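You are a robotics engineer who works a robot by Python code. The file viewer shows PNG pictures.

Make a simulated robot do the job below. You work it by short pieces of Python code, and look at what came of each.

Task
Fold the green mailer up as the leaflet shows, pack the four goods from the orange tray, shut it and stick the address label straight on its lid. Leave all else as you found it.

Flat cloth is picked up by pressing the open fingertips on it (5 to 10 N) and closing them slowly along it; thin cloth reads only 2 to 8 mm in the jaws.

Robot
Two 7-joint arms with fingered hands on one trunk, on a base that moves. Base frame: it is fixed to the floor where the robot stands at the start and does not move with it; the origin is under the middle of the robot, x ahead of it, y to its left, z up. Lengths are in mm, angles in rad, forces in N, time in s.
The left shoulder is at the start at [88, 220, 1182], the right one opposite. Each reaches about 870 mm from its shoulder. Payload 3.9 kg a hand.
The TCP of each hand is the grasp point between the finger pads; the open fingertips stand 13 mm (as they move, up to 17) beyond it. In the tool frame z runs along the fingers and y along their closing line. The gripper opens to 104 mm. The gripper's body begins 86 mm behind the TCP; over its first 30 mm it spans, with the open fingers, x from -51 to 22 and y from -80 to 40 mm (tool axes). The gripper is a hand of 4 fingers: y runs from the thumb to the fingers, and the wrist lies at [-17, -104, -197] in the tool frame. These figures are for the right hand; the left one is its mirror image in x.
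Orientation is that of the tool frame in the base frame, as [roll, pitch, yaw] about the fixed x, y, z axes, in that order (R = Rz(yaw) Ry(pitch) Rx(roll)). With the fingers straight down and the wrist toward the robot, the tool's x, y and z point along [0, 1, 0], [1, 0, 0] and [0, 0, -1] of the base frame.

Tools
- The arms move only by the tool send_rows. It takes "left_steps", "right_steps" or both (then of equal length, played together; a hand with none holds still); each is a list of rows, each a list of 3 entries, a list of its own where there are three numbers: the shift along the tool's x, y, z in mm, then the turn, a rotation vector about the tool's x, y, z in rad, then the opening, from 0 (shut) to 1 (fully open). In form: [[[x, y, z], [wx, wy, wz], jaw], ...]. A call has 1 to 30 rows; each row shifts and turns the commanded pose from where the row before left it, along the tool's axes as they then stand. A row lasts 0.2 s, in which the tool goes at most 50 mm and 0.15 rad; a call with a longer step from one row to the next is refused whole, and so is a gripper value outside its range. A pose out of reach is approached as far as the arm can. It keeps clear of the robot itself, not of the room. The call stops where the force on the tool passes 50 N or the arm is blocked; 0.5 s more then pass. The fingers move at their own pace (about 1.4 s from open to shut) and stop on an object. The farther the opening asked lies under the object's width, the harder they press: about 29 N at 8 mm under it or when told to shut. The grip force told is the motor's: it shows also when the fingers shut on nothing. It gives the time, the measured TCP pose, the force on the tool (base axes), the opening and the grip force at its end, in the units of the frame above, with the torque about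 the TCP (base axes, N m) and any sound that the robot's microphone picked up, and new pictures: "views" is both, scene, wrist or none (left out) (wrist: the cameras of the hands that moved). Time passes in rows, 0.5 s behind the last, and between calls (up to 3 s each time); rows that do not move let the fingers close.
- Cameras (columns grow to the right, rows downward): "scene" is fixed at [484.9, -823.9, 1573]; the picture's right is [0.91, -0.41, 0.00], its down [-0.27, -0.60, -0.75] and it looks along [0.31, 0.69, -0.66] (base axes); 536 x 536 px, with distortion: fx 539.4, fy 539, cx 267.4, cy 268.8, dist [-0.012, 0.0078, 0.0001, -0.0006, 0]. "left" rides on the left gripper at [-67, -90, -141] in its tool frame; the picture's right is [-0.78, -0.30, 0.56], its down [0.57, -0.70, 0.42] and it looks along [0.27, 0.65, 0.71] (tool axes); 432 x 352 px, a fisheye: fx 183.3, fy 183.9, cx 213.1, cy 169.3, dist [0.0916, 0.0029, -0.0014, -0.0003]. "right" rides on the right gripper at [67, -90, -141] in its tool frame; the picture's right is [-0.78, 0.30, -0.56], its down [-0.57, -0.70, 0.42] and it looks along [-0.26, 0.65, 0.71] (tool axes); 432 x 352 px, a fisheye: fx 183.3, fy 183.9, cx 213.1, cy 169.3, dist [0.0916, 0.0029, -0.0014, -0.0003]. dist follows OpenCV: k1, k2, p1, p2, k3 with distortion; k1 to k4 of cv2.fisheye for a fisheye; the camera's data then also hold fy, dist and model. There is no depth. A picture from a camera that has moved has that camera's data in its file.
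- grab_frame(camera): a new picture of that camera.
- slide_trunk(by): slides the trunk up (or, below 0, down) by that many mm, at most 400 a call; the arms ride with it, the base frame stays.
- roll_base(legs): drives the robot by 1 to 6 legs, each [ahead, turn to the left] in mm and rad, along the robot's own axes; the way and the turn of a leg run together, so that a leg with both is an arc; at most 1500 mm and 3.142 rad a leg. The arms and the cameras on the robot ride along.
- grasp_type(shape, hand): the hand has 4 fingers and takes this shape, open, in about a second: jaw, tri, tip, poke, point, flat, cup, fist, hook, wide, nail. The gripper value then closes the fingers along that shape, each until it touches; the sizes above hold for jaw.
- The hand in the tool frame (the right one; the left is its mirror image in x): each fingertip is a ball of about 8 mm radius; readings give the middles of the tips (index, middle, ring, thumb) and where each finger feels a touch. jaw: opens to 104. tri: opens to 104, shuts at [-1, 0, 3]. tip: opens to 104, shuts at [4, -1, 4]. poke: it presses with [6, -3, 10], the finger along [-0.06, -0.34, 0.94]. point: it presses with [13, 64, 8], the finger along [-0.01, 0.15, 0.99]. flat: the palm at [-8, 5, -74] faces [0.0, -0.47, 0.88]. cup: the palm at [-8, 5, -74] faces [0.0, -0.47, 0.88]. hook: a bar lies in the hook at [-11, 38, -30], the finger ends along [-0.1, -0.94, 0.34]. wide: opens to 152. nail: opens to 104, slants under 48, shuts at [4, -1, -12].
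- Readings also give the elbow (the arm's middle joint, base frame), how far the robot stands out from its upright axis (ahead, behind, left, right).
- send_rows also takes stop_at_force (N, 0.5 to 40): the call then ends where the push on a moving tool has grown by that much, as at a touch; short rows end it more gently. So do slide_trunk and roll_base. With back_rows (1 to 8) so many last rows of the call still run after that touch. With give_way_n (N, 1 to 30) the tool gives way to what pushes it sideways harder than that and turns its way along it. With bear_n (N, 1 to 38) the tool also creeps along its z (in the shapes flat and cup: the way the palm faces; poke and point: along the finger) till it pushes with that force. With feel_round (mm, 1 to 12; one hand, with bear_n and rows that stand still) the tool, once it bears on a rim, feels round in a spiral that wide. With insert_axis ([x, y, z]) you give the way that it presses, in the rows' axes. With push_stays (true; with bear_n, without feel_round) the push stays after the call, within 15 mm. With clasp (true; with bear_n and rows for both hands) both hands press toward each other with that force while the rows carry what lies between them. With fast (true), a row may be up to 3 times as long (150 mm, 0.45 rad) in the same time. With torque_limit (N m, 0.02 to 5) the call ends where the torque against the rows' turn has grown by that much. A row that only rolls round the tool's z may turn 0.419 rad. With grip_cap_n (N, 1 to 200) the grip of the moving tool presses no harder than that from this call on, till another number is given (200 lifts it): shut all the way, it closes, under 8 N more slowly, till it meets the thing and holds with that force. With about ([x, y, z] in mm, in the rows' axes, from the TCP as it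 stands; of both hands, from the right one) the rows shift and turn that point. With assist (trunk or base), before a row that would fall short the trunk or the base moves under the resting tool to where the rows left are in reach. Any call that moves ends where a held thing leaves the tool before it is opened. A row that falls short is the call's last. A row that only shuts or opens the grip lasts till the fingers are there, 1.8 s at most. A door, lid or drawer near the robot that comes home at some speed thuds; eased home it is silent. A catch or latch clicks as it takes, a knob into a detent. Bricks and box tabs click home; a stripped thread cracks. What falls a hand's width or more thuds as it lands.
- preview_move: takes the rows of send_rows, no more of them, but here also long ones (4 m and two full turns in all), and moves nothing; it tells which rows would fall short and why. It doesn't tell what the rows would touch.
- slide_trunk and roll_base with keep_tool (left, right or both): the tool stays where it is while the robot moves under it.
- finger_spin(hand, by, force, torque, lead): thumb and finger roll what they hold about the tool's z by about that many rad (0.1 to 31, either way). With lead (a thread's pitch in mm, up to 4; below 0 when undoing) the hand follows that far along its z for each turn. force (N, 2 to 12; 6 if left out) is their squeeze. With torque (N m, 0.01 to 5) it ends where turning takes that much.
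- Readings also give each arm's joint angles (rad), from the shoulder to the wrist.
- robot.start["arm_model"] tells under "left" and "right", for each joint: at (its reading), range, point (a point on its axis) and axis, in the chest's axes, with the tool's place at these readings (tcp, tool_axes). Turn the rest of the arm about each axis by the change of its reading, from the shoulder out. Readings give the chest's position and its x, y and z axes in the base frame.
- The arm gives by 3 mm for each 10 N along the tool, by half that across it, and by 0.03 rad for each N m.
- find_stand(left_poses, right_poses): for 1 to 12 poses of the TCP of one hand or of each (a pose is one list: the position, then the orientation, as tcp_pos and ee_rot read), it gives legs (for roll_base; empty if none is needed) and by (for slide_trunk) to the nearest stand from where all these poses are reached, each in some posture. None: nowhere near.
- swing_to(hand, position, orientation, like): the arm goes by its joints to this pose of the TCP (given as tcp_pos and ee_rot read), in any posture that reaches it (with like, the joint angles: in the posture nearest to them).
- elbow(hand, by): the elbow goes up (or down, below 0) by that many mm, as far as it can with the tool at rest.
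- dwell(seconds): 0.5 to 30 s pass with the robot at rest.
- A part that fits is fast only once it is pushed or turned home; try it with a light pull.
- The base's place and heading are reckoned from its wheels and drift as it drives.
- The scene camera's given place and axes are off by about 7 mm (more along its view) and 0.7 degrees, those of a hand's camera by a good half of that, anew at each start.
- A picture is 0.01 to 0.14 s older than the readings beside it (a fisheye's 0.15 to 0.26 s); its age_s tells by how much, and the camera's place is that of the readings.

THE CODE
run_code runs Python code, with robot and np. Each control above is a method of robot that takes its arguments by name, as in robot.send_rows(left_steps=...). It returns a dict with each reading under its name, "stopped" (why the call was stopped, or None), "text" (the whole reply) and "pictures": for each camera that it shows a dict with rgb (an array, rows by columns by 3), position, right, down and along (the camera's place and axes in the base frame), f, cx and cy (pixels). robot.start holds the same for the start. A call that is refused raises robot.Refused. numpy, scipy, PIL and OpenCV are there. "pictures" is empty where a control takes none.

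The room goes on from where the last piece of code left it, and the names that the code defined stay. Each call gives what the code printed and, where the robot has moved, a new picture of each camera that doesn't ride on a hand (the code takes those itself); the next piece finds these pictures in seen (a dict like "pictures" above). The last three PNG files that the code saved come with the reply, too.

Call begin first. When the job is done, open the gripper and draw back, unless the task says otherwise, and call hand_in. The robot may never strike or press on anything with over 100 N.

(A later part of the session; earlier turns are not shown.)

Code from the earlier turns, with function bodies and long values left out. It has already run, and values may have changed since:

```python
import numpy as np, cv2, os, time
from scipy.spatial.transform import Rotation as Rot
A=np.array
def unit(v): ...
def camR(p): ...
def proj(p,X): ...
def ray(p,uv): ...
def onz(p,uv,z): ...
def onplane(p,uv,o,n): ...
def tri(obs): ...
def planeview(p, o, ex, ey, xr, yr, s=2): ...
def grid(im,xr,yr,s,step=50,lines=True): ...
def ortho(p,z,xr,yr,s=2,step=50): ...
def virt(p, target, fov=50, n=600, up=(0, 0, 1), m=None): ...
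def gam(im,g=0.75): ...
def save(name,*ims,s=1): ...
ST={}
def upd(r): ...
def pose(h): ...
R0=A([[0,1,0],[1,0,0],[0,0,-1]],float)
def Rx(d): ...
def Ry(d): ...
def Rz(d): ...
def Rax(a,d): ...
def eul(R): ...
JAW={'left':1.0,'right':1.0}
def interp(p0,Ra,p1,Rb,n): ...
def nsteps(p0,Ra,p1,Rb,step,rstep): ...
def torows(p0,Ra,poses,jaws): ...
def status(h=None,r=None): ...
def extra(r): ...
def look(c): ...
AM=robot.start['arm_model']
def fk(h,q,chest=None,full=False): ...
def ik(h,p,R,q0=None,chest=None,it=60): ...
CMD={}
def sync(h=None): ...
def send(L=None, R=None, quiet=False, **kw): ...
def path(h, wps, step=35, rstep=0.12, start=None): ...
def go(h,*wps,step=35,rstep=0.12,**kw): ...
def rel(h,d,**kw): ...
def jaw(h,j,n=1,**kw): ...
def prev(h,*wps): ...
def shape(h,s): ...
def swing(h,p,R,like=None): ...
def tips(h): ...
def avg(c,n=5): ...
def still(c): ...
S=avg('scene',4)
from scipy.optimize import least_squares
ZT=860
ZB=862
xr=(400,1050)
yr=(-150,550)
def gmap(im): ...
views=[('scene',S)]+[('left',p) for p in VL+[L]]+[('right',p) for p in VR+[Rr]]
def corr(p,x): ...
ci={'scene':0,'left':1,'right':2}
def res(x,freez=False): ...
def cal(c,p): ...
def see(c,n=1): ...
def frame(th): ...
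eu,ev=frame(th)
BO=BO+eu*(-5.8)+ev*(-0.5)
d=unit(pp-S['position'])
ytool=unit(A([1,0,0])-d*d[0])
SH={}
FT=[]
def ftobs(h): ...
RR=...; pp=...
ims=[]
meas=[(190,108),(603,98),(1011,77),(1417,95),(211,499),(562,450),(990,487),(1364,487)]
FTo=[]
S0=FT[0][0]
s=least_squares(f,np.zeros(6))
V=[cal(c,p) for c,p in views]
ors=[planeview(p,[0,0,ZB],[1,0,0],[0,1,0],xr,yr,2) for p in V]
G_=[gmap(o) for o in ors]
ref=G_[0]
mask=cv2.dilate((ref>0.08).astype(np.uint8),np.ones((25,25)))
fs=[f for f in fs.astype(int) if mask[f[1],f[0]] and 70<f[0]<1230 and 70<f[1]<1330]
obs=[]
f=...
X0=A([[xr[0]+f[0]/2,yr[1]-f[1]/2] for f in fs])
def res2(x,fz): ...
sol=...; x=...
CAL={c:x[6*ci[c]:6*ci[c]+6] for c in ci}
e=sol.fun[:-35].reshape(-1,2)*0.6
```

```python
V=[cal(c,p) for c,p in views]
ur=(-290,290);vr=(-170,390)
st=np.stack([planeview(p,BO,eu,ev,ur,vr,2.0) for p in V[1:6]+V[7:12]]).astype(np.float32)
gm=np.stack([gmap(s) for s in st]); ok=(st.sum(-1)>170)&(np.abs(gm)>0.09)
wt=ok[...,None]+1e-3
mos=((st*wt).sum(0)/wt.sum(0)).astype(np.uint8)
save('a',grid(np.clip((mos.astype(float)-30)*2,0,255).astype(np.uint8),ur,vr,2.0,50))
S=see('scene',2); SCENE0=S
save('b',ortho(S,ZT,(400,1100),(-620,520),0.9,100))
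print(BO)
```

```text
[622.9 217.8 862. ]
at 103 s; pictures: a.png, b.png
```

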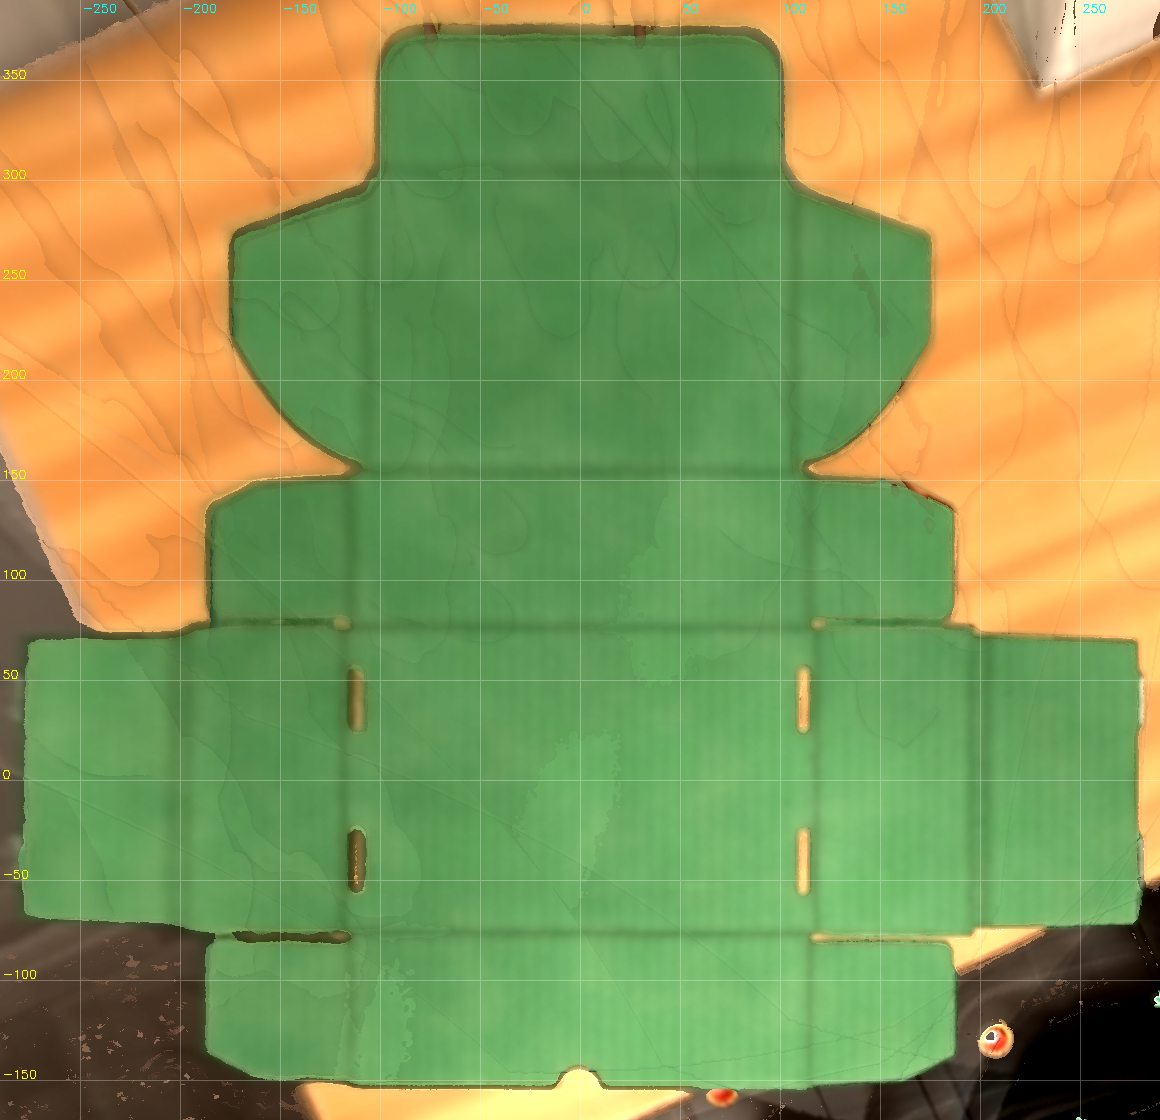

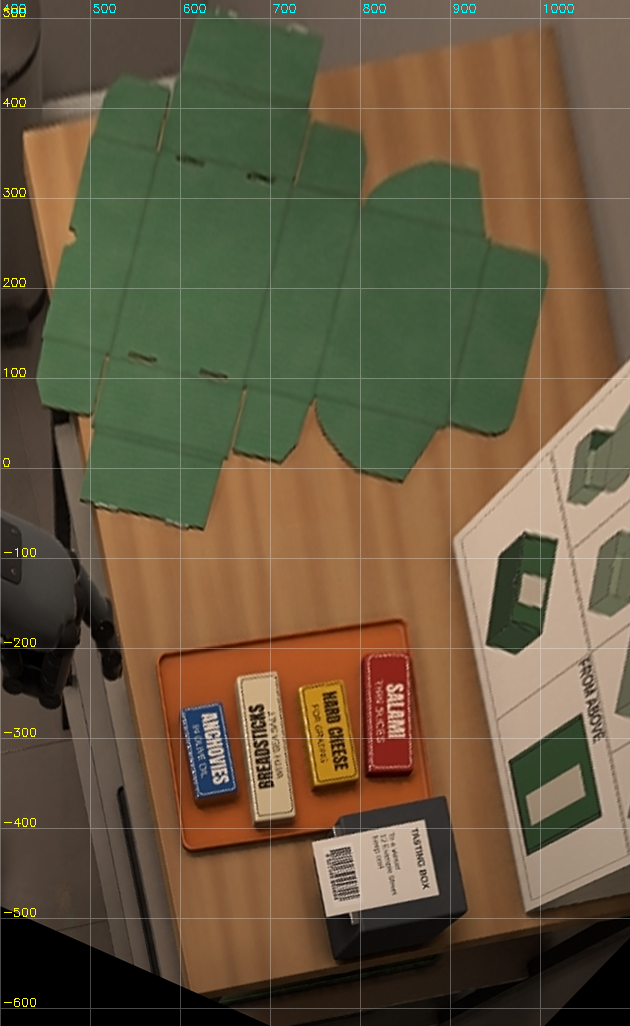

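```python
lib4 = r'''
TC=A([425.,374.,860.]); TTH=11.0
TU=Rz(TTH)@A([0,-1,0.]); TV=Rz(TTH)@A([1,0,0.])
def tb(u,v,z=0): return TC+u*TU+v*TV+A([0,0,z])
def totb(p): d=A(p)-TC; return A([d@TU,d@TV,d[2]])
BOX=dict(o=A([622.9,217.8,861.]),th=-13.5)
def bR(B=None): B=B or BOX; return Rz(B['th'])@A([[0,1,0],[-1,0,0],[0,0,1.]])
def bw(p,B=None): B=B or BOX; return B['o']+A(p,float)@bR(B).T
def tob(p,B=None): B=B or BOX; return (A(p,float)-B['o'])@bR(B)
PAN={}
def _p(name,par,pt,ax,poly): PAN[name]=(par,A(pt+[0],float),A(ax+[0],float),A([list(q)+[0] for q in poly],float))
_p('floor',None,[0,0],[1,0],[(-118,-76.5),(118,-76.5),(118,76.5),(-118,76.5)])
_p('front','floor',[0,-76.5],[-1,0],[(-115,-76.5),(115,-76.5),(115,-154),(11,-154),(8,-147),(0,-144),(-8,-147),(-11,-154),(-115,-154)])
_p('back','floor',[0,76.5],[1,0],[(-115,76.5),(115,76.5),(115,154),(-115,154)])
_p('lid','back',[0,154],[1,0],[(-108.5,154),(108.5,154),(108.5,304),(-108.5,304)])
_p('tuck','lid',[0,304],[1,0],[(-101,304),(101,304),(101,360),(96,370),(86,375),(-86,375),(-96,370),(-101,360)])
for s,n in((1,'R'),(-1,'L')):
    m=lambda P:[(s*a,b) for a,b in P]
    _p('fe'+n,'front',[s*115,0],[0,-s],m([(115,-80),(187,-80),(187,-136),(163,-149),(115,-152)]))
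    _p('be'+n,'back',[s*115,0],[0,-s],m([(115,80),(187,80),(187,136),(163,149),(115,152)]))
    _p('dust'+n,'lid',[s*108.5,0],[0,-s],m([(108.5,156),(128,166),(147,182),(163,200),(175,221),(175,272),(108.5,295)]))
    _p('side'+n,'floor',[s*118,0],[0,-s],m([(118,-77),(196,-77),(196,77),(118,77)]))
    _p('strip'+n,'side'+n,[s*196,0],[0,-s],m([(196,-73.5),(203,-73.5),(203,73.5),(196,73.5)]))
    _p('inner'+n,'strip'+n,[s*203,0],[0,-s],m([(203,-73.5),(279,-70.5),(279,70.5),(203,73.5)]))
ANG={k:0. for k in PAN}
def ptf(name,ang=None):
    a={**ANG,**(ang or {})}; R=np.eye(3); t=np.zeros(3); n=name
    while PAN[n][0]:
        par,pt,ax,_=PAN[n]; Ri=Rax(ax,a[n]); R=Ri@R; t=Ri@(t-pt)+pt; n=par
    return R,t
def ppt(name,p,ang=None,B=None):
    # point given in flat blank coordinates (u,v,w) on a panel -> base frame
    R,t=ptf(name,ang); return bw(A(p,float)@R.T+t,B)
def overlay(p,ang=None,B=None,s=1,names=None,col=(255,255,0),g=0.7):
    im=cv2.resize(gam(p['rgb'],g),None,fx=s,fy=s,interpolation=cv2.INTER_CUBIC)
    for n in (names if names is not None else PAN):
        P=ppt(n,PAN[n][3],ang,B); Q=np.vstack([np.linspace(P[i],P[(i+1)%len(P)],8) for i in range(len(P))])
        if ((Q-p['position'])@p['along']).min()<5 and p['model']!='fisheye': continue
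        uv=(proj(p,Q)+0.5)*s-0.5
        cv2.polylines(im,[np.round(np.clip(uv,-5000,5000)*16).astype(np.int32)],True,col,1,cv2.LINE_AA,4)
    return im
# hand as capsules, right hand tool frame; joints index, middle, ring, thumb
HJ={'jaw1':[[(11,50,-37),(12,56,-12),(12,59,3)],[(-11,66,-40),(-11,68,-12),(-11,60,4)],[(-34,62,-42),(-35,64,-16),(-35,60,0)],[(6,-36,-49),(2,-51,-18),(0,-60,1)]],
'jaw0':[[(9,22,-35),(8,13,-12),(7,5,4)],[(-11,35,-28),(-11,22,-7),(-11,5,4)],[(-31,30,-33),(-30,20,-12),(-30,5,0)],[(6,-26,-47),(2,-10,-16),(0,-7,3)]],
'point':[[(12,56,-41),(13,63,-16),(13,66.5,-2)],[(-11,30,-30),(-11,5,-33),(-10,-7,-51)],[(-32,28,-35),(-31,3,-38),(-30,-10,-57)],[(22,-13,-50),(24,12,-27),(20,32,-26)]],
'poke':[[(9,15,-36),(8,6,-12),(6.6,-1.5,2.4)],[(-11,35,-28),(-11,10,-24),(-11,-3,-40)],[(-32,30,-35),(-31,6,-32),(-31,-7,-48)],[(15,-42,-50),(18,-20,-25),(17,2,-35)]],
'flat':[[(14,66,-50),(15,82,-33),(16.5,93,-21)],[(-11,70,-48),(-11,88,-29),(-11.6,101,-15)],[(-35,64,-47),(-37,80,-30),(-38,91,-17)],[(35,6,-75),(41,36,-56),(42,55,-46)]],
'tip0':[[(9,24,-35),(8,12,-12),(7.5,2,4)],[(-11,33,-28),(-11,8,-28),(-11,-3,-47)],[(-32,30,-35),(-31,5,-36),(-30,-8,-55)],[(6,-26,-47),(2,-10,-16),(-2,-6.5,2)]],
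'wide1':[[(12,68,-53),(13,78,-28),(14,78,-11)],[(-11,78,-57),(-11,86,-30),(-11.5,79,-11)],[(-35,72,-55),(-36,80,-28),(-37,73,-10)],[(6,-42,-52),(2,-63,-25),(-2,-79,-8)]]}
HJ['tip1']=[HJ['jaw1'][0],HJ['tip0'][1],HJ['tip0'][2],HJ['jaw1'][3]]
def handpts(h,sh,j=1):
    J=A(HJ[sh],float) if sh in HJ else A(HJ[sh+'0' if sh+'0' in HJ else 'jaw0'],float)*(1-j)+A(HJ[sh+'1'],float)*j
    out=[]
    def cap(a,b,r,tag,n=4):
        for q in np.linspace(A(a,float),A(b,float),n): out.append((*q,r,tag))
    for k,(base,r) in enumerate([((11,34,-80),10),((-11,37,-78),10),((-33,32,-80),10),((8,-27,-99),14)]):
        cap(base,J[k][0],r,k+10,5); cap(J[k][0],J[k][1],9.5 if k<3 else 10.5,k+10); cap(J[k][1],J[k][2],8.2,k)
        if k<3: cap(base,(base[0],-45,-122),14,20,7)
    cap((-17,-62,-141),(-17,-80,-165),38,21,3); cap((-17,-104,-197),(-17,-104,-197),50,22,1); cap((60,-95,-148),(35,-110,-175),22,23,3)
    o=A(out)
    if h=='left': o[:,0]*=-1
    return o
def tipof(h,sh,k,j=1):
    J=A(HJ[sh],float) if sh in HJ else A(HJ[sh+'0'],float)*(1-j)+A(HJ[sh+'1'],float)*j
    return J[k][2]*A([-1 if h=='left' else 1,1,1])
def body(h,p,R,sh,j=1,q=None):
    o=handpts(h,sh,j); o[:,:3]=p+o[:,:3]@R.T
    if q is not None:
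        pts=fk(h,q,None,True)[2]
        o=np.vstack([o,[(*x,50,24) for x in np.linspace(pts[5],pts[3],8)]])
    return o
TAG={0:'idx',1:'mid',2:'ring',3:'thumb',10:'idx2',11:'mid2',12:'ring2',13:'thumb2',20:'palm',21:'flange',22:'wrist',23:'cam',24:'arm'}
def polyd(P2,poly):
    d=np.full(len(P2),1e9); ins=np.zeros(len(P2),bool)
    for i in range(len(poly)):
        a,b=poly[i,:2],poly[(i+1)%len(poly),:2]; e=b-a; t=np.clip((P2-a)@e/(e@e),0,1); d=np.minimum(d,np.linalg.norm(P2-a-t[:,None]*e,axis=1))
        if a[1]!=b[1]: ins^=((a[1]>P2[:,1])!=(b[1]>P2[:,1]))&(P2[:,0]<a[0]+(P2[:,1]-a[1])*e[0]/e[1])
    return np.where(ins,0,d)
def clear(o,ang=None,B=None):
    res={}; P=tob(o[:,:3],B)
    for n in PAN:
        R,t=ptf(n,ang); Q=(P-t)@R; d=np.hypot(polyd(Q[:,:2],PAN[n][3]),Q[:,2])-o[:,3]-1; i=d.argmin(); res[n]=(d[i],TAG[int(o[i,4])])
    T=A([totb(x) for x in o[:,:3]]); dd=np.linalg.norm(np.maximum(0,np.stack([np.maximum(-T[:,0],T[:,0]-977),np.maximum(-T[:,1],T[:,1]-600),T[:,2]],1)),axis=1)-o[:,3]; i=dd.argmin(); res['table']=(dd[i],TAG[int(o[i,4])])
    return res
def hh(a,b):
    d=np.linalg.norm(a[:,None,:3]-b[None,:,:3],axis=2)-a[:,3,None]-b[None,:,3]; i,k=np.unravel_index(d.argmin(),d.shape); return d[i,k],TAG[int(a[i,4])]+'-'+TAG[int(b[k,4])]
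def cur(h): return body(h,*pose(h),ST[h+'_shape'],JAW[h],ST[h+'_joint angles'])
def check(h,seq,sh,angs=None,other=None,lim=12,B=None,q0=None,show=True):
    q=A(q0 if q0 is not None else ST[h+'_joint angles']); worst={}; ike=0; rg=A(AM[h]['range']); mar=(9,0)
    if other is None: other=cur('left' if h=='right' else 'right')
    for i,(p,R,j) in enumerate(seq):
        q,e,er=ik(h,p,R,q); ike=max(ike,e+er*200); mm=np.minimum(q-rg[:,0],rg[:,1]-q); mar=min(mar,(round(float(mm.min()),2),int(mm.argmin())+1))
        o=body(h,p,R,sh,j,q); c=clear(o,angs[i] if isinstance(angs,list) else angs,B); c['OTHER']=hh(o,other)
        for k,(d,t) in c.items():
            if k not in worst or d<worst[k][0]: worst[k]=(d,t,i)
    if show: print(h,'ik',round(ike,1),'margin',mar,'|',', '.join(f'{k} {d:.0f} {t}@{i}' for k,(d,t,i) in sorted(worst.items(),key=lambda x:x[1][0]) if d<lim or k=='OTHER'))
    return q,worst
def HR(yaw,tilt=0,roll=0,B=None):
    # yaw: tool y from the box's v axis (to the left +); tilt: fingers raised toward tool y; roll about the horizontal heading (fingers to the left +)
    return Rz((B or BOX)['th']+yaw)@Rx(roll)@Ry(-tilt)@R0
def at(h,sh,k,P,R,j=1): return A(P,float)-R@tipof(h,sh,k,j)
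def boxview(p,fov=36,n=700,m=None,c=(0,0,50)): return virt(p,bw(c),fov,n,m=m)
'''
open('lib4.py','w').write(lib4); exec(lib4)
B1=dict(o=tb(125,55,1),th=11.)
print(B1)
for yaw in(-60,-75,-90):
  s=[(bw([-10,25,13]),HR(yaw),1),(bw([-10,25,13],B1),HR(yaw,B=B1),1)]
  print(yaw,check('left',s,'jaw',lim=0)[0])
for yaw in (0,30,60,90):
  for P in ([50,-150,0],[200,0,60],[60,0,60]):
    R=HR(yaw,B=B1); print(yaw,P,end=' '); q,e,er=ik('right',at('right','flat',1,bw(P,B1),R),R); print(np.round(q,2).tolist(),round(e))
for yaw in (-60,-90,-110):
  for P in ([-160,250,-10],[-200,0,60],[-60,0,60]):
    R=HR(yaw,B=B1); print(yaw,P,end=' '); q,e,er=ik('left',at('left','flat',1,bw(P,B1),R),R); print(np.round(q,2).tolist(),round(e))
save('a',overlay(boxview(S,40,800,560,(0,80,0))))
```

```text
{'o': array([502.8, 261.8, 861. ]), 'th': 11.0}
left ik 182.8 margin (0.03, 2) | floor -0 mid@0, OTHER 597 mid2-idx@0
-60 [-1.1  2.5  0.4  1.8  0.4  0.3  1.3]
left ik 207.7 margin (0.03, 2) | floor -0 mid@0, OTHER 588 mid2-idx@0
-75 [-1.1  2.5  0.4  1.7  0.4  0.6  1.1]
left ik 232.0 margin (0.03, 2) | floor -0 mid@0, OTHER 583 mid2-idx@0
-90 [-1.1  2.5  0.4  1.6  0.3  0.7  1. ]
0 [50, -150, 0] [-1.12, 2.54, 1.04, 2.48, 0.5, -0.94, 2.36] 324
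0 [200, 0, 60] [1.0, 0.62, -1.33, 2.24, 0.45, -1.62, 1.53] 0
0 [60, 0, 60] [1.42, 0.24, -1.53, 1.91, 0.7, -1.56, 1.84] 0
30 [50, -150, 0] [-1.12, 2.54, 0.87, 2.48, 0.11, -0.62, 2.08] 219
30 [200, 0, 60] [0.8, 0.88, -1.1, 2.31, 0.64, -1.2, 0.84] 0
30 [60, 0, 60] [1.09, 0.49, -1.33, 2.08, 0.58, -1.3, 1.11] 0
60 [50, -150, 0] [0.58, 0.61, -1.25, 2.34, 0.5, -1.21, 0.41] 0
60 [200, 0, 60] [0.8, 0.94, -0.9, 2.12, 1.24, -1.05, -0.04] 0
60 [60, 0, 60] [1.0, 0.6, -1.12, 1.99, 1.0, -1.07, 0.27] 0
90 [50, -150, 0] [0.79, 0.65, -1.11, 2.13, 1.19, -1.11, -0.31] 0
90 [200, 0, 60] [0.97, 0.76, -0.85, 1.68, 1.69, -1.3, -0.83] 0
90 [60, 0, 60] [1.13, 0.51, -1.03, 1.6, 1.58, -1.16, -0.61] 0
-60 [-160, 250, -10] [-1.12, 2.54, 0.11, 1.3, 0.94, 0.65, 0.84] 124
-60 [-200, 0, 60] [-0.66, 1.38, 0.58, 1.77, 2.02, -1.19, -1.06] 0
-60 [-60, 0, 60] [-0.75, 1.53, 0.54, 2.14, 1.91, -0.87, -0.69] 0
-90 [-160, 250, -10] [-1.12, 2.54, 0.19, 1.13, 0.62, 0.75, 0.68] 178
-90 [-200, 0, 60] [0.16, 1.53, -0.19, 1.29, 2.19, -1.55, -1.63] 0
-90 [-60, 0, 60] [0.13, 1.59, -0.23, 1.73, 2.2, -1.26, -1.32] 0
-110 [-160, 250, -10] [-1.12, 2.54, 0.1, 1.06, 0.68, 0.88, 0.38] 200
-110 [-200, 0, 60] [0.59, 1.28, -0.35, 0.98, 1.89, -1.89, -1.91] 0
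-110 [-60, 0, 60] [0.48, 1.32, -0.37, 1.47, 2.02, -1.64, -1.55] 0
at 103 s; pictures: a.png
```

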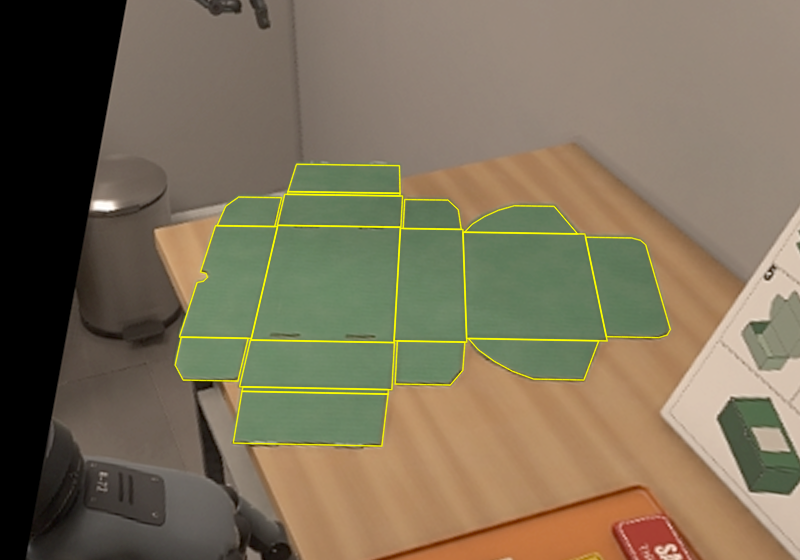

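```python
t1=('left',([250,600,1150],Rz(80)@R0)); t2=('right',([250,-600,1150],Rz(-80)@R0))
print(prev(*t1)); print(prev(*t2))
go(*t1,quiet=True); go(*t2,quiet=True); status()
robot.dwell(seconds=0.5)
pl,pr=see('left'),see('right')
save('a',gam(pl['rgb']),gam(pr['rgb']),s=1.5)
XR=(-1200,1200);YR=(-1300,1300)
save('b',ortho(pl,0,XR,YR,0.25,200),ortho(pr,0,XR,YR,0.25,200),ortho(V[6],280,(0,800),(-400,600),0.65,100))
```

```text
every row is in reach
left fingertips at the last pose, as now bent (base frame): [[272.0, 658.0, 1148.0], [236.0, 595.0, 1204.0], [217.0, 595.0, 1209.0], [272.0, 626.0, 1174.0]]
right hand would fall short: row 2, 3, 4 (row 2: joint 2, 4 at its end (1 is at the shoulder); short by 37.0 mm and 0.175 rad; another posture of the arm reaches the last pose; with assist the robot looks for a place from which the rows are in reach)
right fingertips at the last pose, as now bent (base frame): [[273.0, -659.0, 1149.0], [238.0, -596.0, 1205.0], [218.0, -596.0, 1210.0], [273.0, -627.0, 1176.0]]
L [ 248.9  599.7 1149.2] F [0.2 0.8 0. ] open 95.8 grip 0.1 q [-0.91, 1.15, 1.37, 2.31, 1.08, -1.96, 1.28]
R [ 380.6 -481.2 1103.9] F [-0.8  0.8  0.2] open 95.9 grip 0.0 q [1.74, 2.56, -1.6, 2.49, 1.42, -1.17, 0.82]
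at 108 s; pictures: scene, a.png, b.png
```

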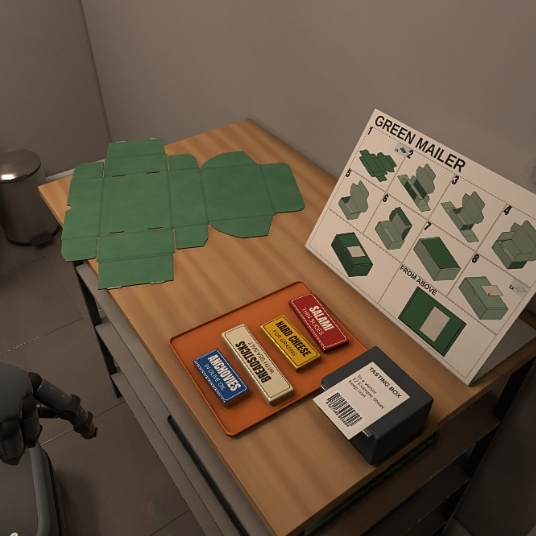

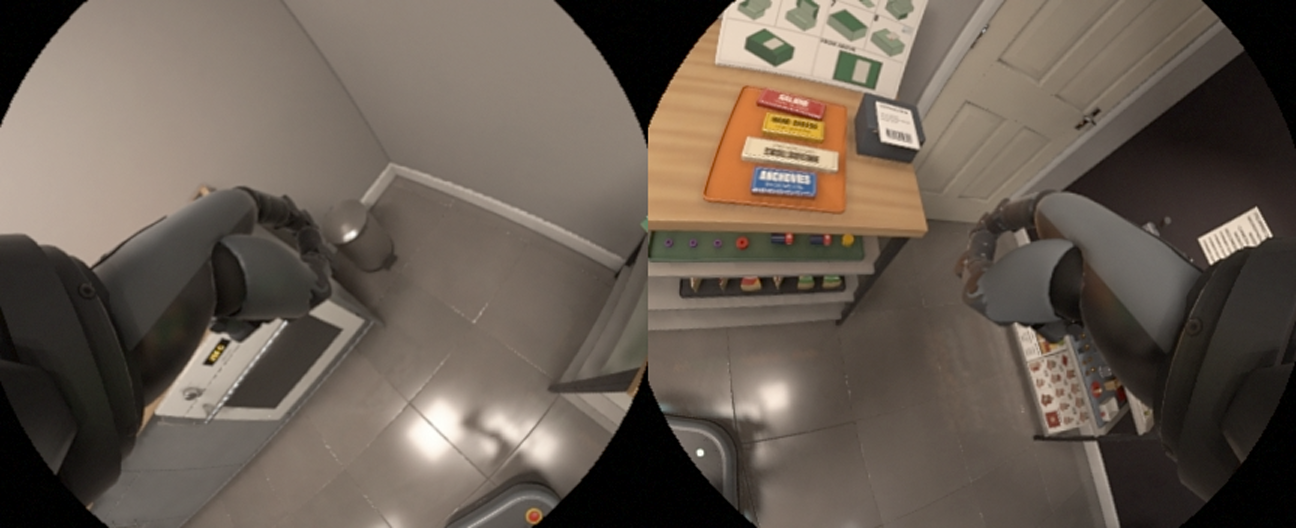

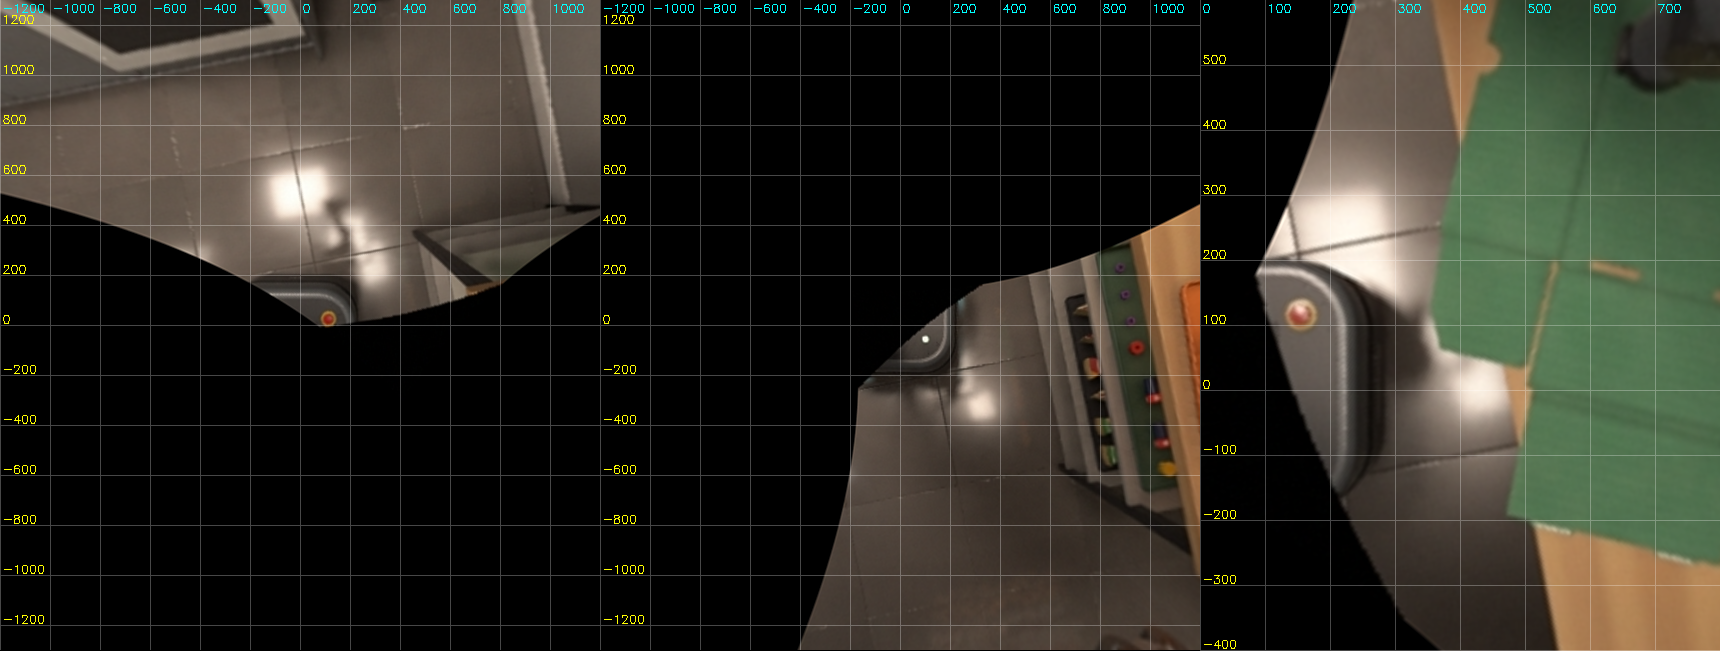

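```python
go('left',([400,450,1150],Rz(20)@R0),([480,250,1130],Rz(-20)@R0),quiet=True)
go('right',([480,-250,1130],Rz(20)@R0),quiet=True)
status()
r=upd(robot.roll_base(legs=[[0,-0.785],[-160,0],[0,1.134],[90,0],[0,-0.157]])); extra(r); print(r['stopped'],ST['robot x, y, heading'],ST['chest position']); sync(); status()
```

```text
L [ 479.5  249.  1130.4] F [-0.9  0.5 -0.1] open 95.8 grip 0.1 q [-0.63, 1.91, 1.0, 2.3, 1.72, -1.03, 0.56]
R [ 479.9 -249.9 1128.6] F [-0.7  0.8  0.8] open 95.9 grip 0.0 q [2.56, 1.97, -2.26, 2.41, 1.62, -1.04, 0.56]
None [-31.2, 146.1, 0.202] [-28.2, 143.6, 1175.3]
L [ 393.1  484.3 1132.1] F [ 0.1 -0.3 -0.3] open 95.8 grip 0.1 q [-0.63, 1.91, 0.99, 2.3, 1.72, -1.03, 0.56]
R [ 492.8   -7.8 1129.4] F [0.2 0.5 0. ] open 95.9 grip 0.1 q [2.55, 1.97, -2.26, 2.41, 1.62, -1.04, 0.56]
at 123 s; pictures: scene
```

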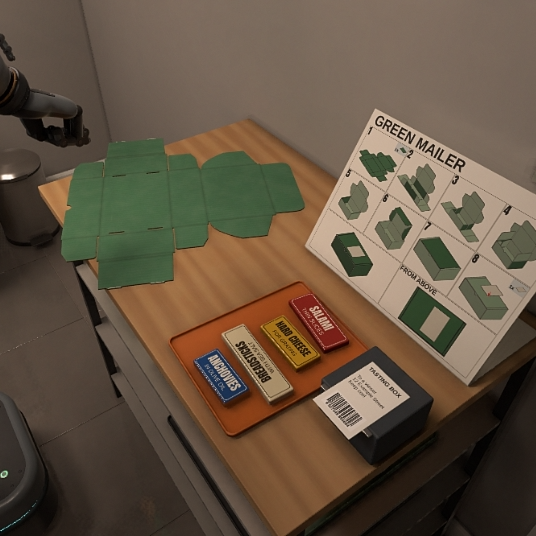

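```python
QL=[0.81,0.98,-0.42,1.96,0.89,-1.62,0.4]; QR=[0.9,0.9,-0.9,1.9,1.0,-1.3,0.5]
swing('left',[590,400,1060],Rz(-20)@R0,QL); swing('right',[600,80,1060],Rz(40)@R0,QR); status()
robot.dwell(seconds=0.6)
def regist(ps,refp,xr=(420,1020),yr=(-250,520),z=ZB):
    ref=gmap(planeview(refp,[0,0,z],[1,0,0],[0,1,0],xr,yr,1)); refok=planeview(refp,[0,0,z],[1,0,0],[0,1,0],xr,yr,1).sum(2)>100
    out=[]
    for p in ps:
        o=planeview(p,[0,0,z],[1,0,0],[0,1,0],xr,yr,1); g=gmap(o); m=((o.sum(2)>150)&(np.abs(g)>0.1)).astype(np.uint8)
        m=cv2.erode(cv2.morphologyEx(m,cv2.MORPH_CLOSE,np.ones((7,7))),np.ones((9,9)))
        W=np.eye(2,3,dtype=np.float32)
        for bl in (15,5): cc,W=cv2.findTransformECC(ref,g,W,cv2.MOTION_EUCLIDEAN,(3,100,1e-6),m,bl)
        c=A([600-xr[0],yr[1]-200,1.]); d=W@c-c[:2]; out.append([d[0],-d[1],-np.degrees(np.arctan2(W[1,0],W[0,0])),cc])
    return A(out)
pl,pr=see('left'),see('right')
print(np.round(regist([V[2],V[3],V[8],V[9]],SCENE0),2).tolist())
rg_=regist([pl,pr],SCENE0); print(np.round(rg_,2).tolist())
print(look('scene')['position'])
```

```text
L [ 591.   398.7 1059.2] F [-0.3 -0.5 -0.8] open 95.8 grip 0.0 q [1.0, 0.84, -0.6, 1.74, 1.11, -1.39, 0.32]
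R [ 600.6   79.6 1059.6] F [-0.6 -0.1  0.5] open 95.9 grip 0.1 q [0.87, 1.17, -0.58, 2.0, 1.25, -1.28, 0.42]
[[0.36, -1.32, 0.03, 1.0], [-0.09, -1.21, 0.07, 1.0], [0.57, -1.49, -0.04, 1.0], [-0.23, -1.33, 0.05, 1.0]]
[[0.55, 2.35, 0.31, 1.0], [2.44, 3.71, 0.22, 1.0]]
[ 484.9 -823.9 1573. ]
at 131 s; pictures: scene
```

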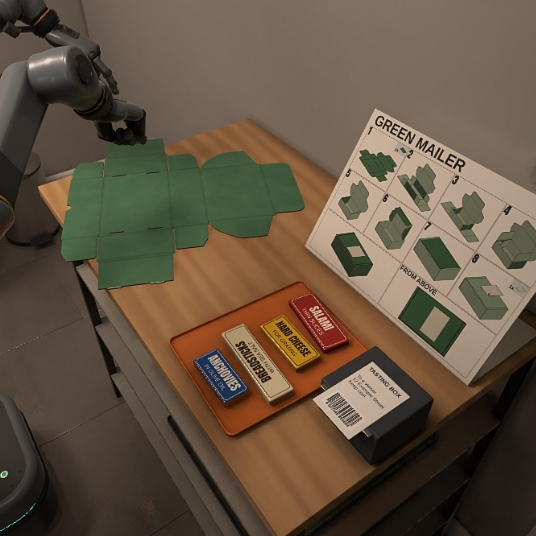

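```python
DR=[np.eye(3),np.zeros(3)]
def adddrift(dx,dy,dth,c=(600,200,0)):
    global TC,TTH,TU,TV
    R=Rz(dth); t=A(c,float)+[dx,dy,0]-R@A(c,float)
    DR[0],DR[1]=R@DR[0],R@DR[1]+t
    TC=R@TC+t; TTH+=dth; TU=R@TU; TV=R@TV; BOX['o']=R@BOX['o']+t; BOX['th']+=dth
def cal(c,p):
    q=corr(p,CAL[c])
    if c=='scene':
        q['position']=DR[0]@q['position']+DR[1]
        for k in('right','down','along'): q[k]=DR[0]@q[k]
    return q
adddrift(1.3,4.3,0.23)
def extra(r):
    ls=[l for l in r['text'].split('\n') if l.strip() and not l.startswith(('t:','trunk travel','robot x','stands out','chest ','stopped in')) and 'allow a turn' not in l and not any(k in l.split(':')[0] for k in('tcp_pos','ee_rot','contact_force','wrist_torque','opening','grip_force','shape','fingertips','joint angles','elbow'))]
    if ls: print('  >>',' | '.join(ls))
shape('left','jaw')
go('right',([520,-150,1080],Rz(30)@R0),quiet=True)
B1=dict(o=tb(125,55,1),th=TTH)
HY=-60; hp=[-5,10]
R=HR(HY,1.2)
go('left',(bw(hp+[80]),R),(bw(hp+[20]),R),quiet=True)
r=go('left',(bw(hp+[6]),R),step=2,stop_at_force=3); status('left'); print(tob(tips('left')))
r=jaw('left',1,n=6,bear_n=7); status('left'); print(tob(tips('left')))
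def dragseq(h,B0,B1,step=8,rstep=2):
    p,R=CMD[h]; pl=tob(p,B0); n=int(max(np.linalg.norm(B1['o']-B0['o'])/step,abs(B1['th']-B0['th'])/rstep))+1; s=[]
    for i in range(1,n+1):
        B=dict(o=B0['o']+(B1['o']-B0['o'])*i/n,th=B0['th']+(B1['th']-B0['th'])*i/n); s.append((bw(pl,B),Rz(B['th']-B0['th'])@R,JAW[h]))
    return s
Bm=dict(o=BOX['o']*0.6+B1['o']*0.4,th=BOX['th']*.6+B1['th']*.4)
r=send(L=dragseq('left',BOX,Bm),bear_n=7); status('left')
S=see('scene'); save('a',overlay(boxview(S,40,800,560,(0,80,0)),B=Bm))
```

```text
! left off by 7.9 mm 0.005 rad
  STOP: stopped in row 6 (left hand): the force on the tool changed by as much as was asked; the commanded pose now lies on the row's line, as far along as the tool got
  >> left_touch: [-, -, -, [0.1, -60.0, 9.3]]
L [636.3 224.6 874.8] F [0.2 0.4 1.5] open 100.9 grip 0.1 q [1.14, 0.27, -0.77, 0.95, 1.43, -1.21, -0.84]
[[ 51.9  29.8  13.5]
 [ 41.2  50.7  10.8]
 [ 28.4  71.6  14.3]
 [-56.5 -18.4  11.4]]
  >> left_mean force: [-0.74, -0.01, 4.93] | left_touch: [-, [11.1, 63.3, 12.3], -, [0.4, -61.6, 8.4]] | right_mean force: [-0.05, -0.05, 0.01]
L [635.2 224.2 872.6] F [-1.   0.4  6.4] open 101.1 grip 0.0 q [1.14, 0.26, -0.76, 0.94, 1.43, -1.2, -0.85]
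[[ 52.6  28.8  11.6]
 [ 41.9  49.7   9. ]
 [ 29.1  70.6  12.6]
 [-57.4 -20.7   8.6]]
  >> left_touch: [-, [10.1, 63.0, 12.7], -, [-0.4, -60.3, 7.8]]
L [588.8 243.8 872.8] F [ 2.7 -1.1  7.7] open 92.9 grip 0.0 q [0.91, 0.47, -0.78, 1.44, 1.25, -1.15, -0.46]
at 142 s; pictures: scene, a.png
```

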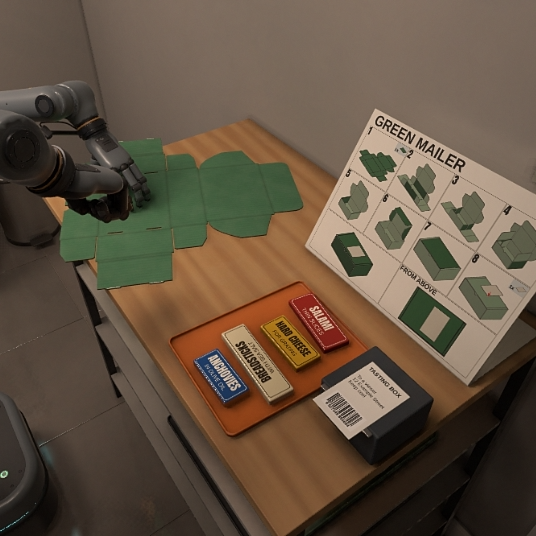

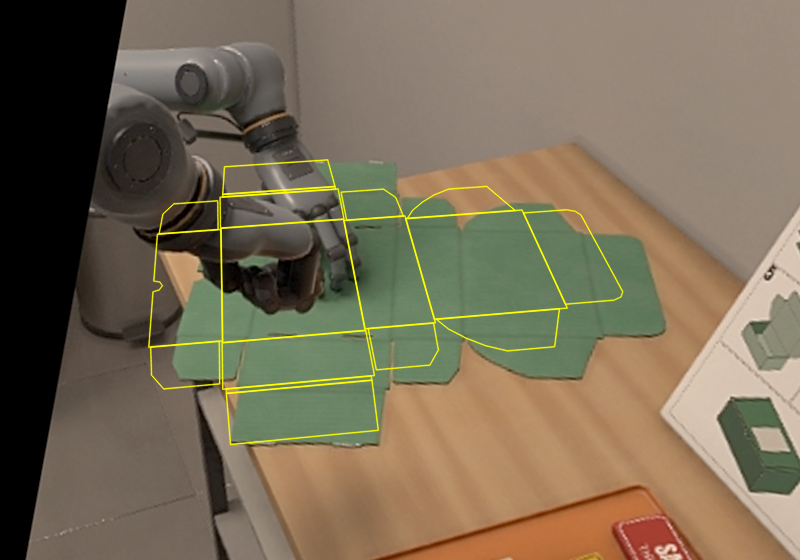

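```python
def park(h,z=1080):
    if h=='right': go('right',([400,-230,z],Rz(20)@R0),quiet=True)
    else: go('left',([400,560,z],Rz(0)@R0),quiet=True)
rel('left',[0,0,60],quiet=True); park('right')
shape('left','flat')
R=HR(-10,10)
P=bw([0,60,40]); go('left',(at('left','flat',1,P,R),R),quiet=True)
rel('left',[0,0,-22],quiet=True)
r=rel('left',[0,0,-18],step=2,stop_at_force=3); status('left'); print(tob(tips('left')))
r=jaw('left',1,n=6,bear_n=5); status('left'); print(tob(tips('left')))
r=rel('left',[-20,5,0],step=4,bear_n=5); status('left'); print(tob(tips('left')))
S=see('scene'); save('a',overlay(boxview(S,40,800,560,(0,80,0))))
```

```text
STOP: stopped in row 9 (left hand): the force on the tool changed by as much as was asked; the commanded pose now lies on the row's line, as far along as the tool got
  >> left_touch: [-, [11.1, 106.3, -13.4], -, -]
L [585.8 236.7 830.7] F [-1.4  0.4  2.9] open 96.2 grip 0.0 q [0.61, 0.41, -0.84, 1.64, 0.4, -0.95, 0.46]
[[ 27.7  44.3  10.1]
 [  2.2  61.7   8.2]
 [-27.5  57.6   9.3]
 [ 43.7  -2.2  25. ]]
  >> left_mean force: [0.39, 0.27, 3.3] | left_touch: [-, [10.4, 105.9, -15.1], -, -] | right_mean force: [-0.15, -0.02, 0.08]
L [587.6 234.8 828. ] F [ 0.7 -0.4  3.9] open 96.2 grip 0.1 q [0.61, 0.41, -0.84, 1.64, 0.39, -0.94, 0.46]
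[[ 29.   46.1   8.2]
 [  4.3  63.7   7. ]
 [-26.2  58.2   8.2]
 [ 45.   -0.5  22.7]]
  >> left_touch: [-, [11.4, 104.2, -13.6], -, -]
L [567.  240.1 830.7] F [ 0.6 -0.7  4.9] open 96.2 grip 0.1 q [0.56, 0.44, -0.84, 1.72, 0.37, -0.96, 0.47]
[[ 28.6  24.8  10.9]
 [  2.7  39.7   7.6]
 [-26.6  36.9  10.9]
 [ 44.6 -21.7  25.4]]
at 157 s; pictures: scene, a.png
```

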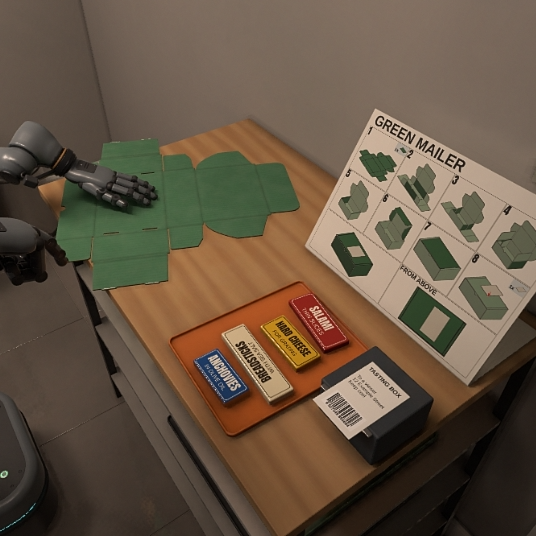

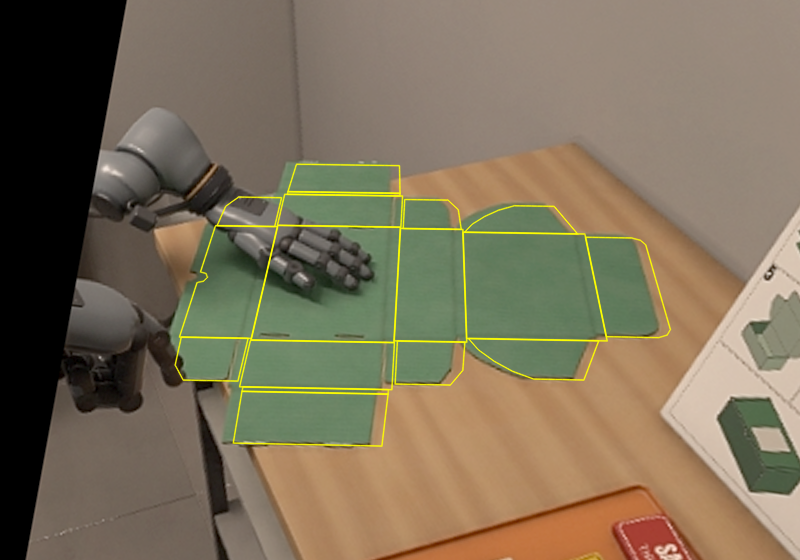

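```python
lib5 = r'''
from scipy.optimize import minimize, least_squares
def handmask(p,grow=5):
    m=np.zeros(p['rgb'].shape[:2],np.uint8)
    for h in('left','right'):
        sh=ST[h+'_shape']; sh=sh if (sh in HJ or sh+'1' in HJ) else 'jaw'
        o=body(h,*pose(h),sh,JAW[h],ST[h+'_joint angles']); uv=proj(p,o[:,:3]); d=np.linalg.norm(o[:,:3]-p['position'],axis=1); fw=(o[:,:3]-p['position'])@p['along']/d
        for a,r,dd,f in zip(uv,o[:,3],d,fw):
            if dd>r+grow+12 and f>0.1 and np.abs(a).max()<3000: cv2.circle(m,(int(a[0]),int(a[1])),int(p['f']*np.arcsin((r+grow)/dd)*1.1),1,-1)
    return m
def prep(p):
    f=p['rgb'].astype(np.float32)+3; g=(f[...,1]-f[...,0])/(f[...,1]+f[...,0]); 
    w=np.clip((g-0.01)/0.09,-1,1)*(f.sum(2)>40)*(1-handmask(p)); p['w']=w.astype(np.float32); p['w3']=cv2.resize(p['w'],None,fx=3,fy=3,interpolation=cv2.INTER_LINEAR); return p
DENS={n:np.vstack([np.linspace(P[3][i],P[3][(i+1)%len(P[3])],max(2,int(np.linalg.norm(P[3][i]-P[3][(i+1)%len(P[3])])/25)+2))[:-1] for i in range(len(P[3]))]) for n,P in PAN.items()}
def silh(p,W):
    m=np.zeros(p['w3'].shape,np.uint8)
    for Q in W: cv2.fillPoly(m,[np.round(np.clip((proj(p,Q)+0.5)*3-0.5,-8000,8000)*8).astype(np.int32)],1,cv2.LINE_8,3)
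    return m
def fit(ps,keys=(),posefit=True,apply=True,big=1):
    keys=list(keys)
    def un(x):
        B=dict(BOX); 
        if posefit: B=dict(o=BOX['o']+[x[0],x[1],0],th=BOX['th']+x[2]/3); x=x[3:]
        return B,{k:ANG[k]+v for k,v in zip(keys,x)}
    def cost(x):
        B,a=un(x); W=[ppt(n,DENS[n],a,B) for n in PAN]
        return -sum(float(cv2.mean(p['w3']*silh(p,W))[0])*(4 if p['model']=='radial' else 1) for p in ps)
    n=len(keys)+3*posefit; x=np.zeros(n); c=cost(x)
    for st in [8*big,4,2,1,0.5]:
        for it in range(12):
            imp=False
            for i in range(n):
                for sg in(1,-1):
                    while True:
                        y=x.copy(); y[i]+=sg*st; cy=cost(y)
                        if cy<c-1e-9: x,c,imp=y,cy,True
                        else: break
            if not imp: break
    B,a=un(x)
    if apply: BOX.update(B); ANG.update(a)
    print('fit: table uv',totb(B['o'])[:2],'th',round(B['th']-TTH,1),{k:round(float(v),1) for k,v in a.items()})
    return B,a
def shots(*cs):
    robot.dwell(seconds=0.5); return [prep(see(c)) for c in (cs or('scene','left','right'))]
'''
open('lib5.py','w').write(lib5); exec(lib5)
ps=shots('scene'); fit(ps)
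Bm=dict(o=BOX['o']*0.5+B1['o']*0.5,th=BOX['th']*.5+B1['th']*.5)
r=send(L=dragseq('left',BOX,Bm,6),bear_n=6); status('left')
BOX.update(Bm); ps=shots('scene'); fit(ps)
save('a',overlay(boxview(ps[0],40,800,560,(0,80,0))))
```

```text
fit: table uv [183.4 153.8] th -24.2 {}
  >> left_touch: [-, [10.9, 103.8, -11.9], -, -]
L [512.6 248.8 832.4] F [0.8 0.2 1.7] open 96.2 grip 0.1 q [0.38, 0.44, -0.85, 1.92, 0.07, -1.14, 0.71]
fit: table uv [163.9 133. ] th -24.4 {}
at 160 s; pictures: scene, a.png
```

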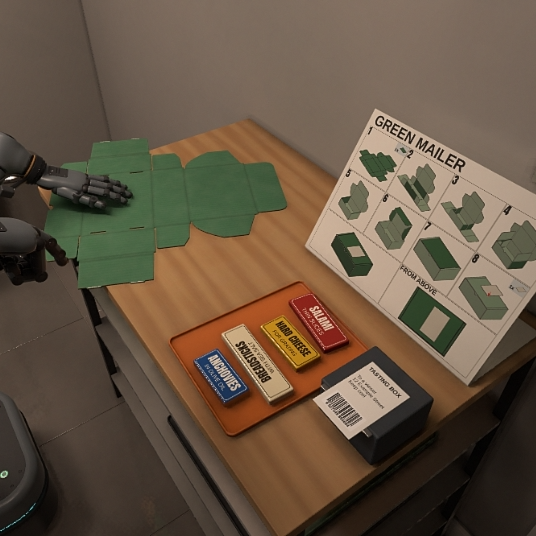

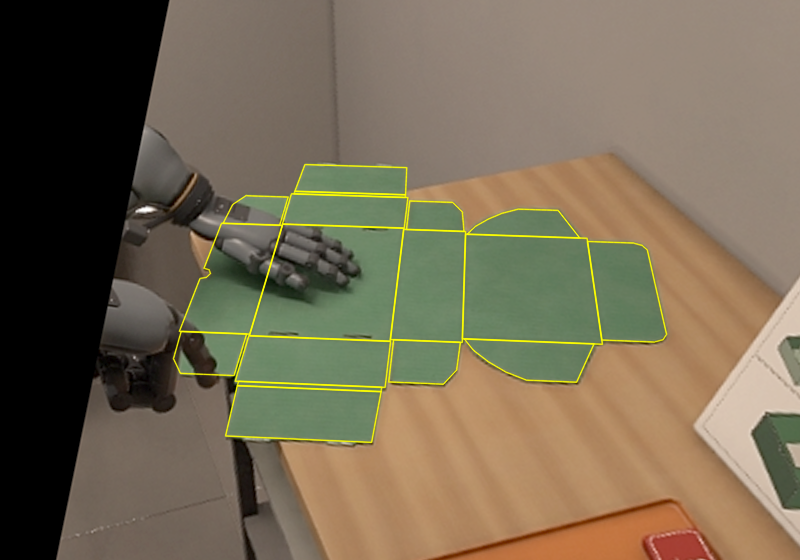

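```python
lib6 = r'''
def ik(h,p,R,q0=None,chest=None,it=40):
    q=A(q0 if q0 is not None else ST[h+'_joint angles'],float); rg=A(AM[h]['range']); qn=A([0.9,0.8,-0.75,1.7,1.0,-1.2,0.3])
    for k in range(it):
        pc,Rc,pts,axs=fk(h,q,chest,True)
        e=np.r_[(p-pc)/300,Rot.from_matrix(R@Rc.T).as_rotvec()]
        if np.linalg.norm(e)<1e-3 and k>2: break
        J=A([np.r_[np.cross(a,pc-x)/300,a] for x,a in zip(pts,axs)]).T
        Ji=J.T@np.linalg.inv(J@J.T+0.002*np.eye(6)); g=(qn-q)*A([1,1,1,0,.3,.3,0])*0.2+np.maximum(0,rg[:,0]+.25-q)-np.maximum(0,q-rg[:,1]+.25)
        dq=Ji@e+((np.eye(7)-np.linalg.pinv(J)@J)@g if k<it-10 else 0)
        dq*=min(1,0.2/np.abs(dq).max()); q=np.clip(q+dq,rg[:,0]+0.03,rg[:,1]-0.03)
    return q,np.linalg.norm(e[:3])*300,np.linalg.norm(e[3:])
def pclear(o,names,ang):
    P=tob(o[:,:3]); m=1e9
    for n in names:
        R,t=ptf(n,ang); Q=(P-t)@R; m=min(m,(np.hypot(polyd(Q[:,:2],PAN[n][3]),Q[:,2])-o[:,3]-1).min())
    return m
def touchpose(h,sh,k,name,uv,ang,R,j=1,gap=0,names=None,side=-1):
    # pose where the hand just touches the panel from its outer (side -1) or inner (+1) face, finger k over blank point uv
    H=handpts(h,sh,j); H=H[H[:,4]<21]; d=75.
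    for i in range(60):
        p=at(h,sh,k,ppt(name,[uv[0],uv[1],side*d],ang),R,j); o=H.copy(); o[:,:3]=p+H[:,:3]@R.T
        c=pclear(o,names or [name],ang)-gap
        if c<0.15: break
        d-=c
    return (p,R,j)
def dense(h,seq,step=12,rstep=0.08,start=None): return path(h,seq,step,rstep,start)
def run(h,seq,step=12,rstep=0.08,**kw): return send(**{h[0].upper():dense(h,seq,step,rstep)},**kw)
def prv(h,seq):
    s=seq if len(seq)<=30 else [seq[int(round(i))] for i in np.linspace(0,len(seq)-1,30)]
    t=robot.preview_move(**{h+'_steps':torows(*CMD[h],[(a,b) for a,b,c in s],[c for a,b,c in s])})['text'].split('\n'); print('  preview:',[l for l in t if 'fingertips at' not in l])
def press(h,N=12,depth=14):
    r=rel(h,[0,0,-depth],step=2,stop_at_force=3,quiet=True)
    r=jaw(h,JAW[h],n=8,bear_n=N,push_stays=True,quiet=True); print('  press',h,A(ST[h+'_contact_force']),'tips',np.round(tob(tips(h))).tolist())
'''
open('lib6.py','w').write(lib6); exec(lib6)
rel('left',[0,0,90],quiet=True); shape('left','jaw'); shape('right','flat')
Rh=HR(-60,1.2); ph=bw([-15,30,20])
q,_=check('left',dense('left',[(ph+[0,0,60],Rh,1),(ph,Rh,1)],40,.2),'jaw',{'front':135})
hold=body('left',ph-[0,0,8],Rh,'jaw',1,q)
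Rp=HR(22,8)
angs=[-4,0,10,20,35,50,65,80,90]
seq=[touchpose('right','flat',1,'front',(70,-76.5-np.interp(a,[0,50],[66,58])),{'front':a},Rp,names=['front','feR']) for a in angs]
print([np.round(tob(p+R@tipof('right','flat',1))).tolist() for p,R,j in seq])
pre=(seq[0][0]+bR()@A([10,-45,0]),Rp,1)
check('right',[pre]+seq,'flat',[{}]+[{'front':a} for a in angs],hold)
prv('right',[(pre[0]+[0,0,80],Rp,1),pre]+seq)
```

```text
left ik 0.3 margin (0.5, 4) | floor 8 mid@7, back 9 mid@7, front 10 thumb@4, table 10 mid@7, OTHER 382 cam-thumb@0
[[70.0, -140.0, -32.0], [70.0, -142.0, -25.0], [70.0, -144.0, -10.0], [70.0, -142.0, 5.0], [70.0, -134.0, 24.0], [70.0, -121.0, 38.0], [70.0, -110.0, 48.0], [70.0, -96.0, 55.0], [70.0, -86.0, 58.0]]
right ik 0.3 margin (0.09, 4) | front -0 ring@8, feR 6 ring2@1, OTHER 115 mid-palm@9
  preview: ['right hand would fall short: row 1, 2, 3, 4, 5, 6, 7, 8, 9, 10, 11 (row 1: joint 4 at its end (1 is at the shoulder); short by 462.0 mm and 0.227 rad; another posture of the arm reaches the last pose; with assist the robot looks for a place from which the rows are in reach)']
at 164 s; pictures: scene
```

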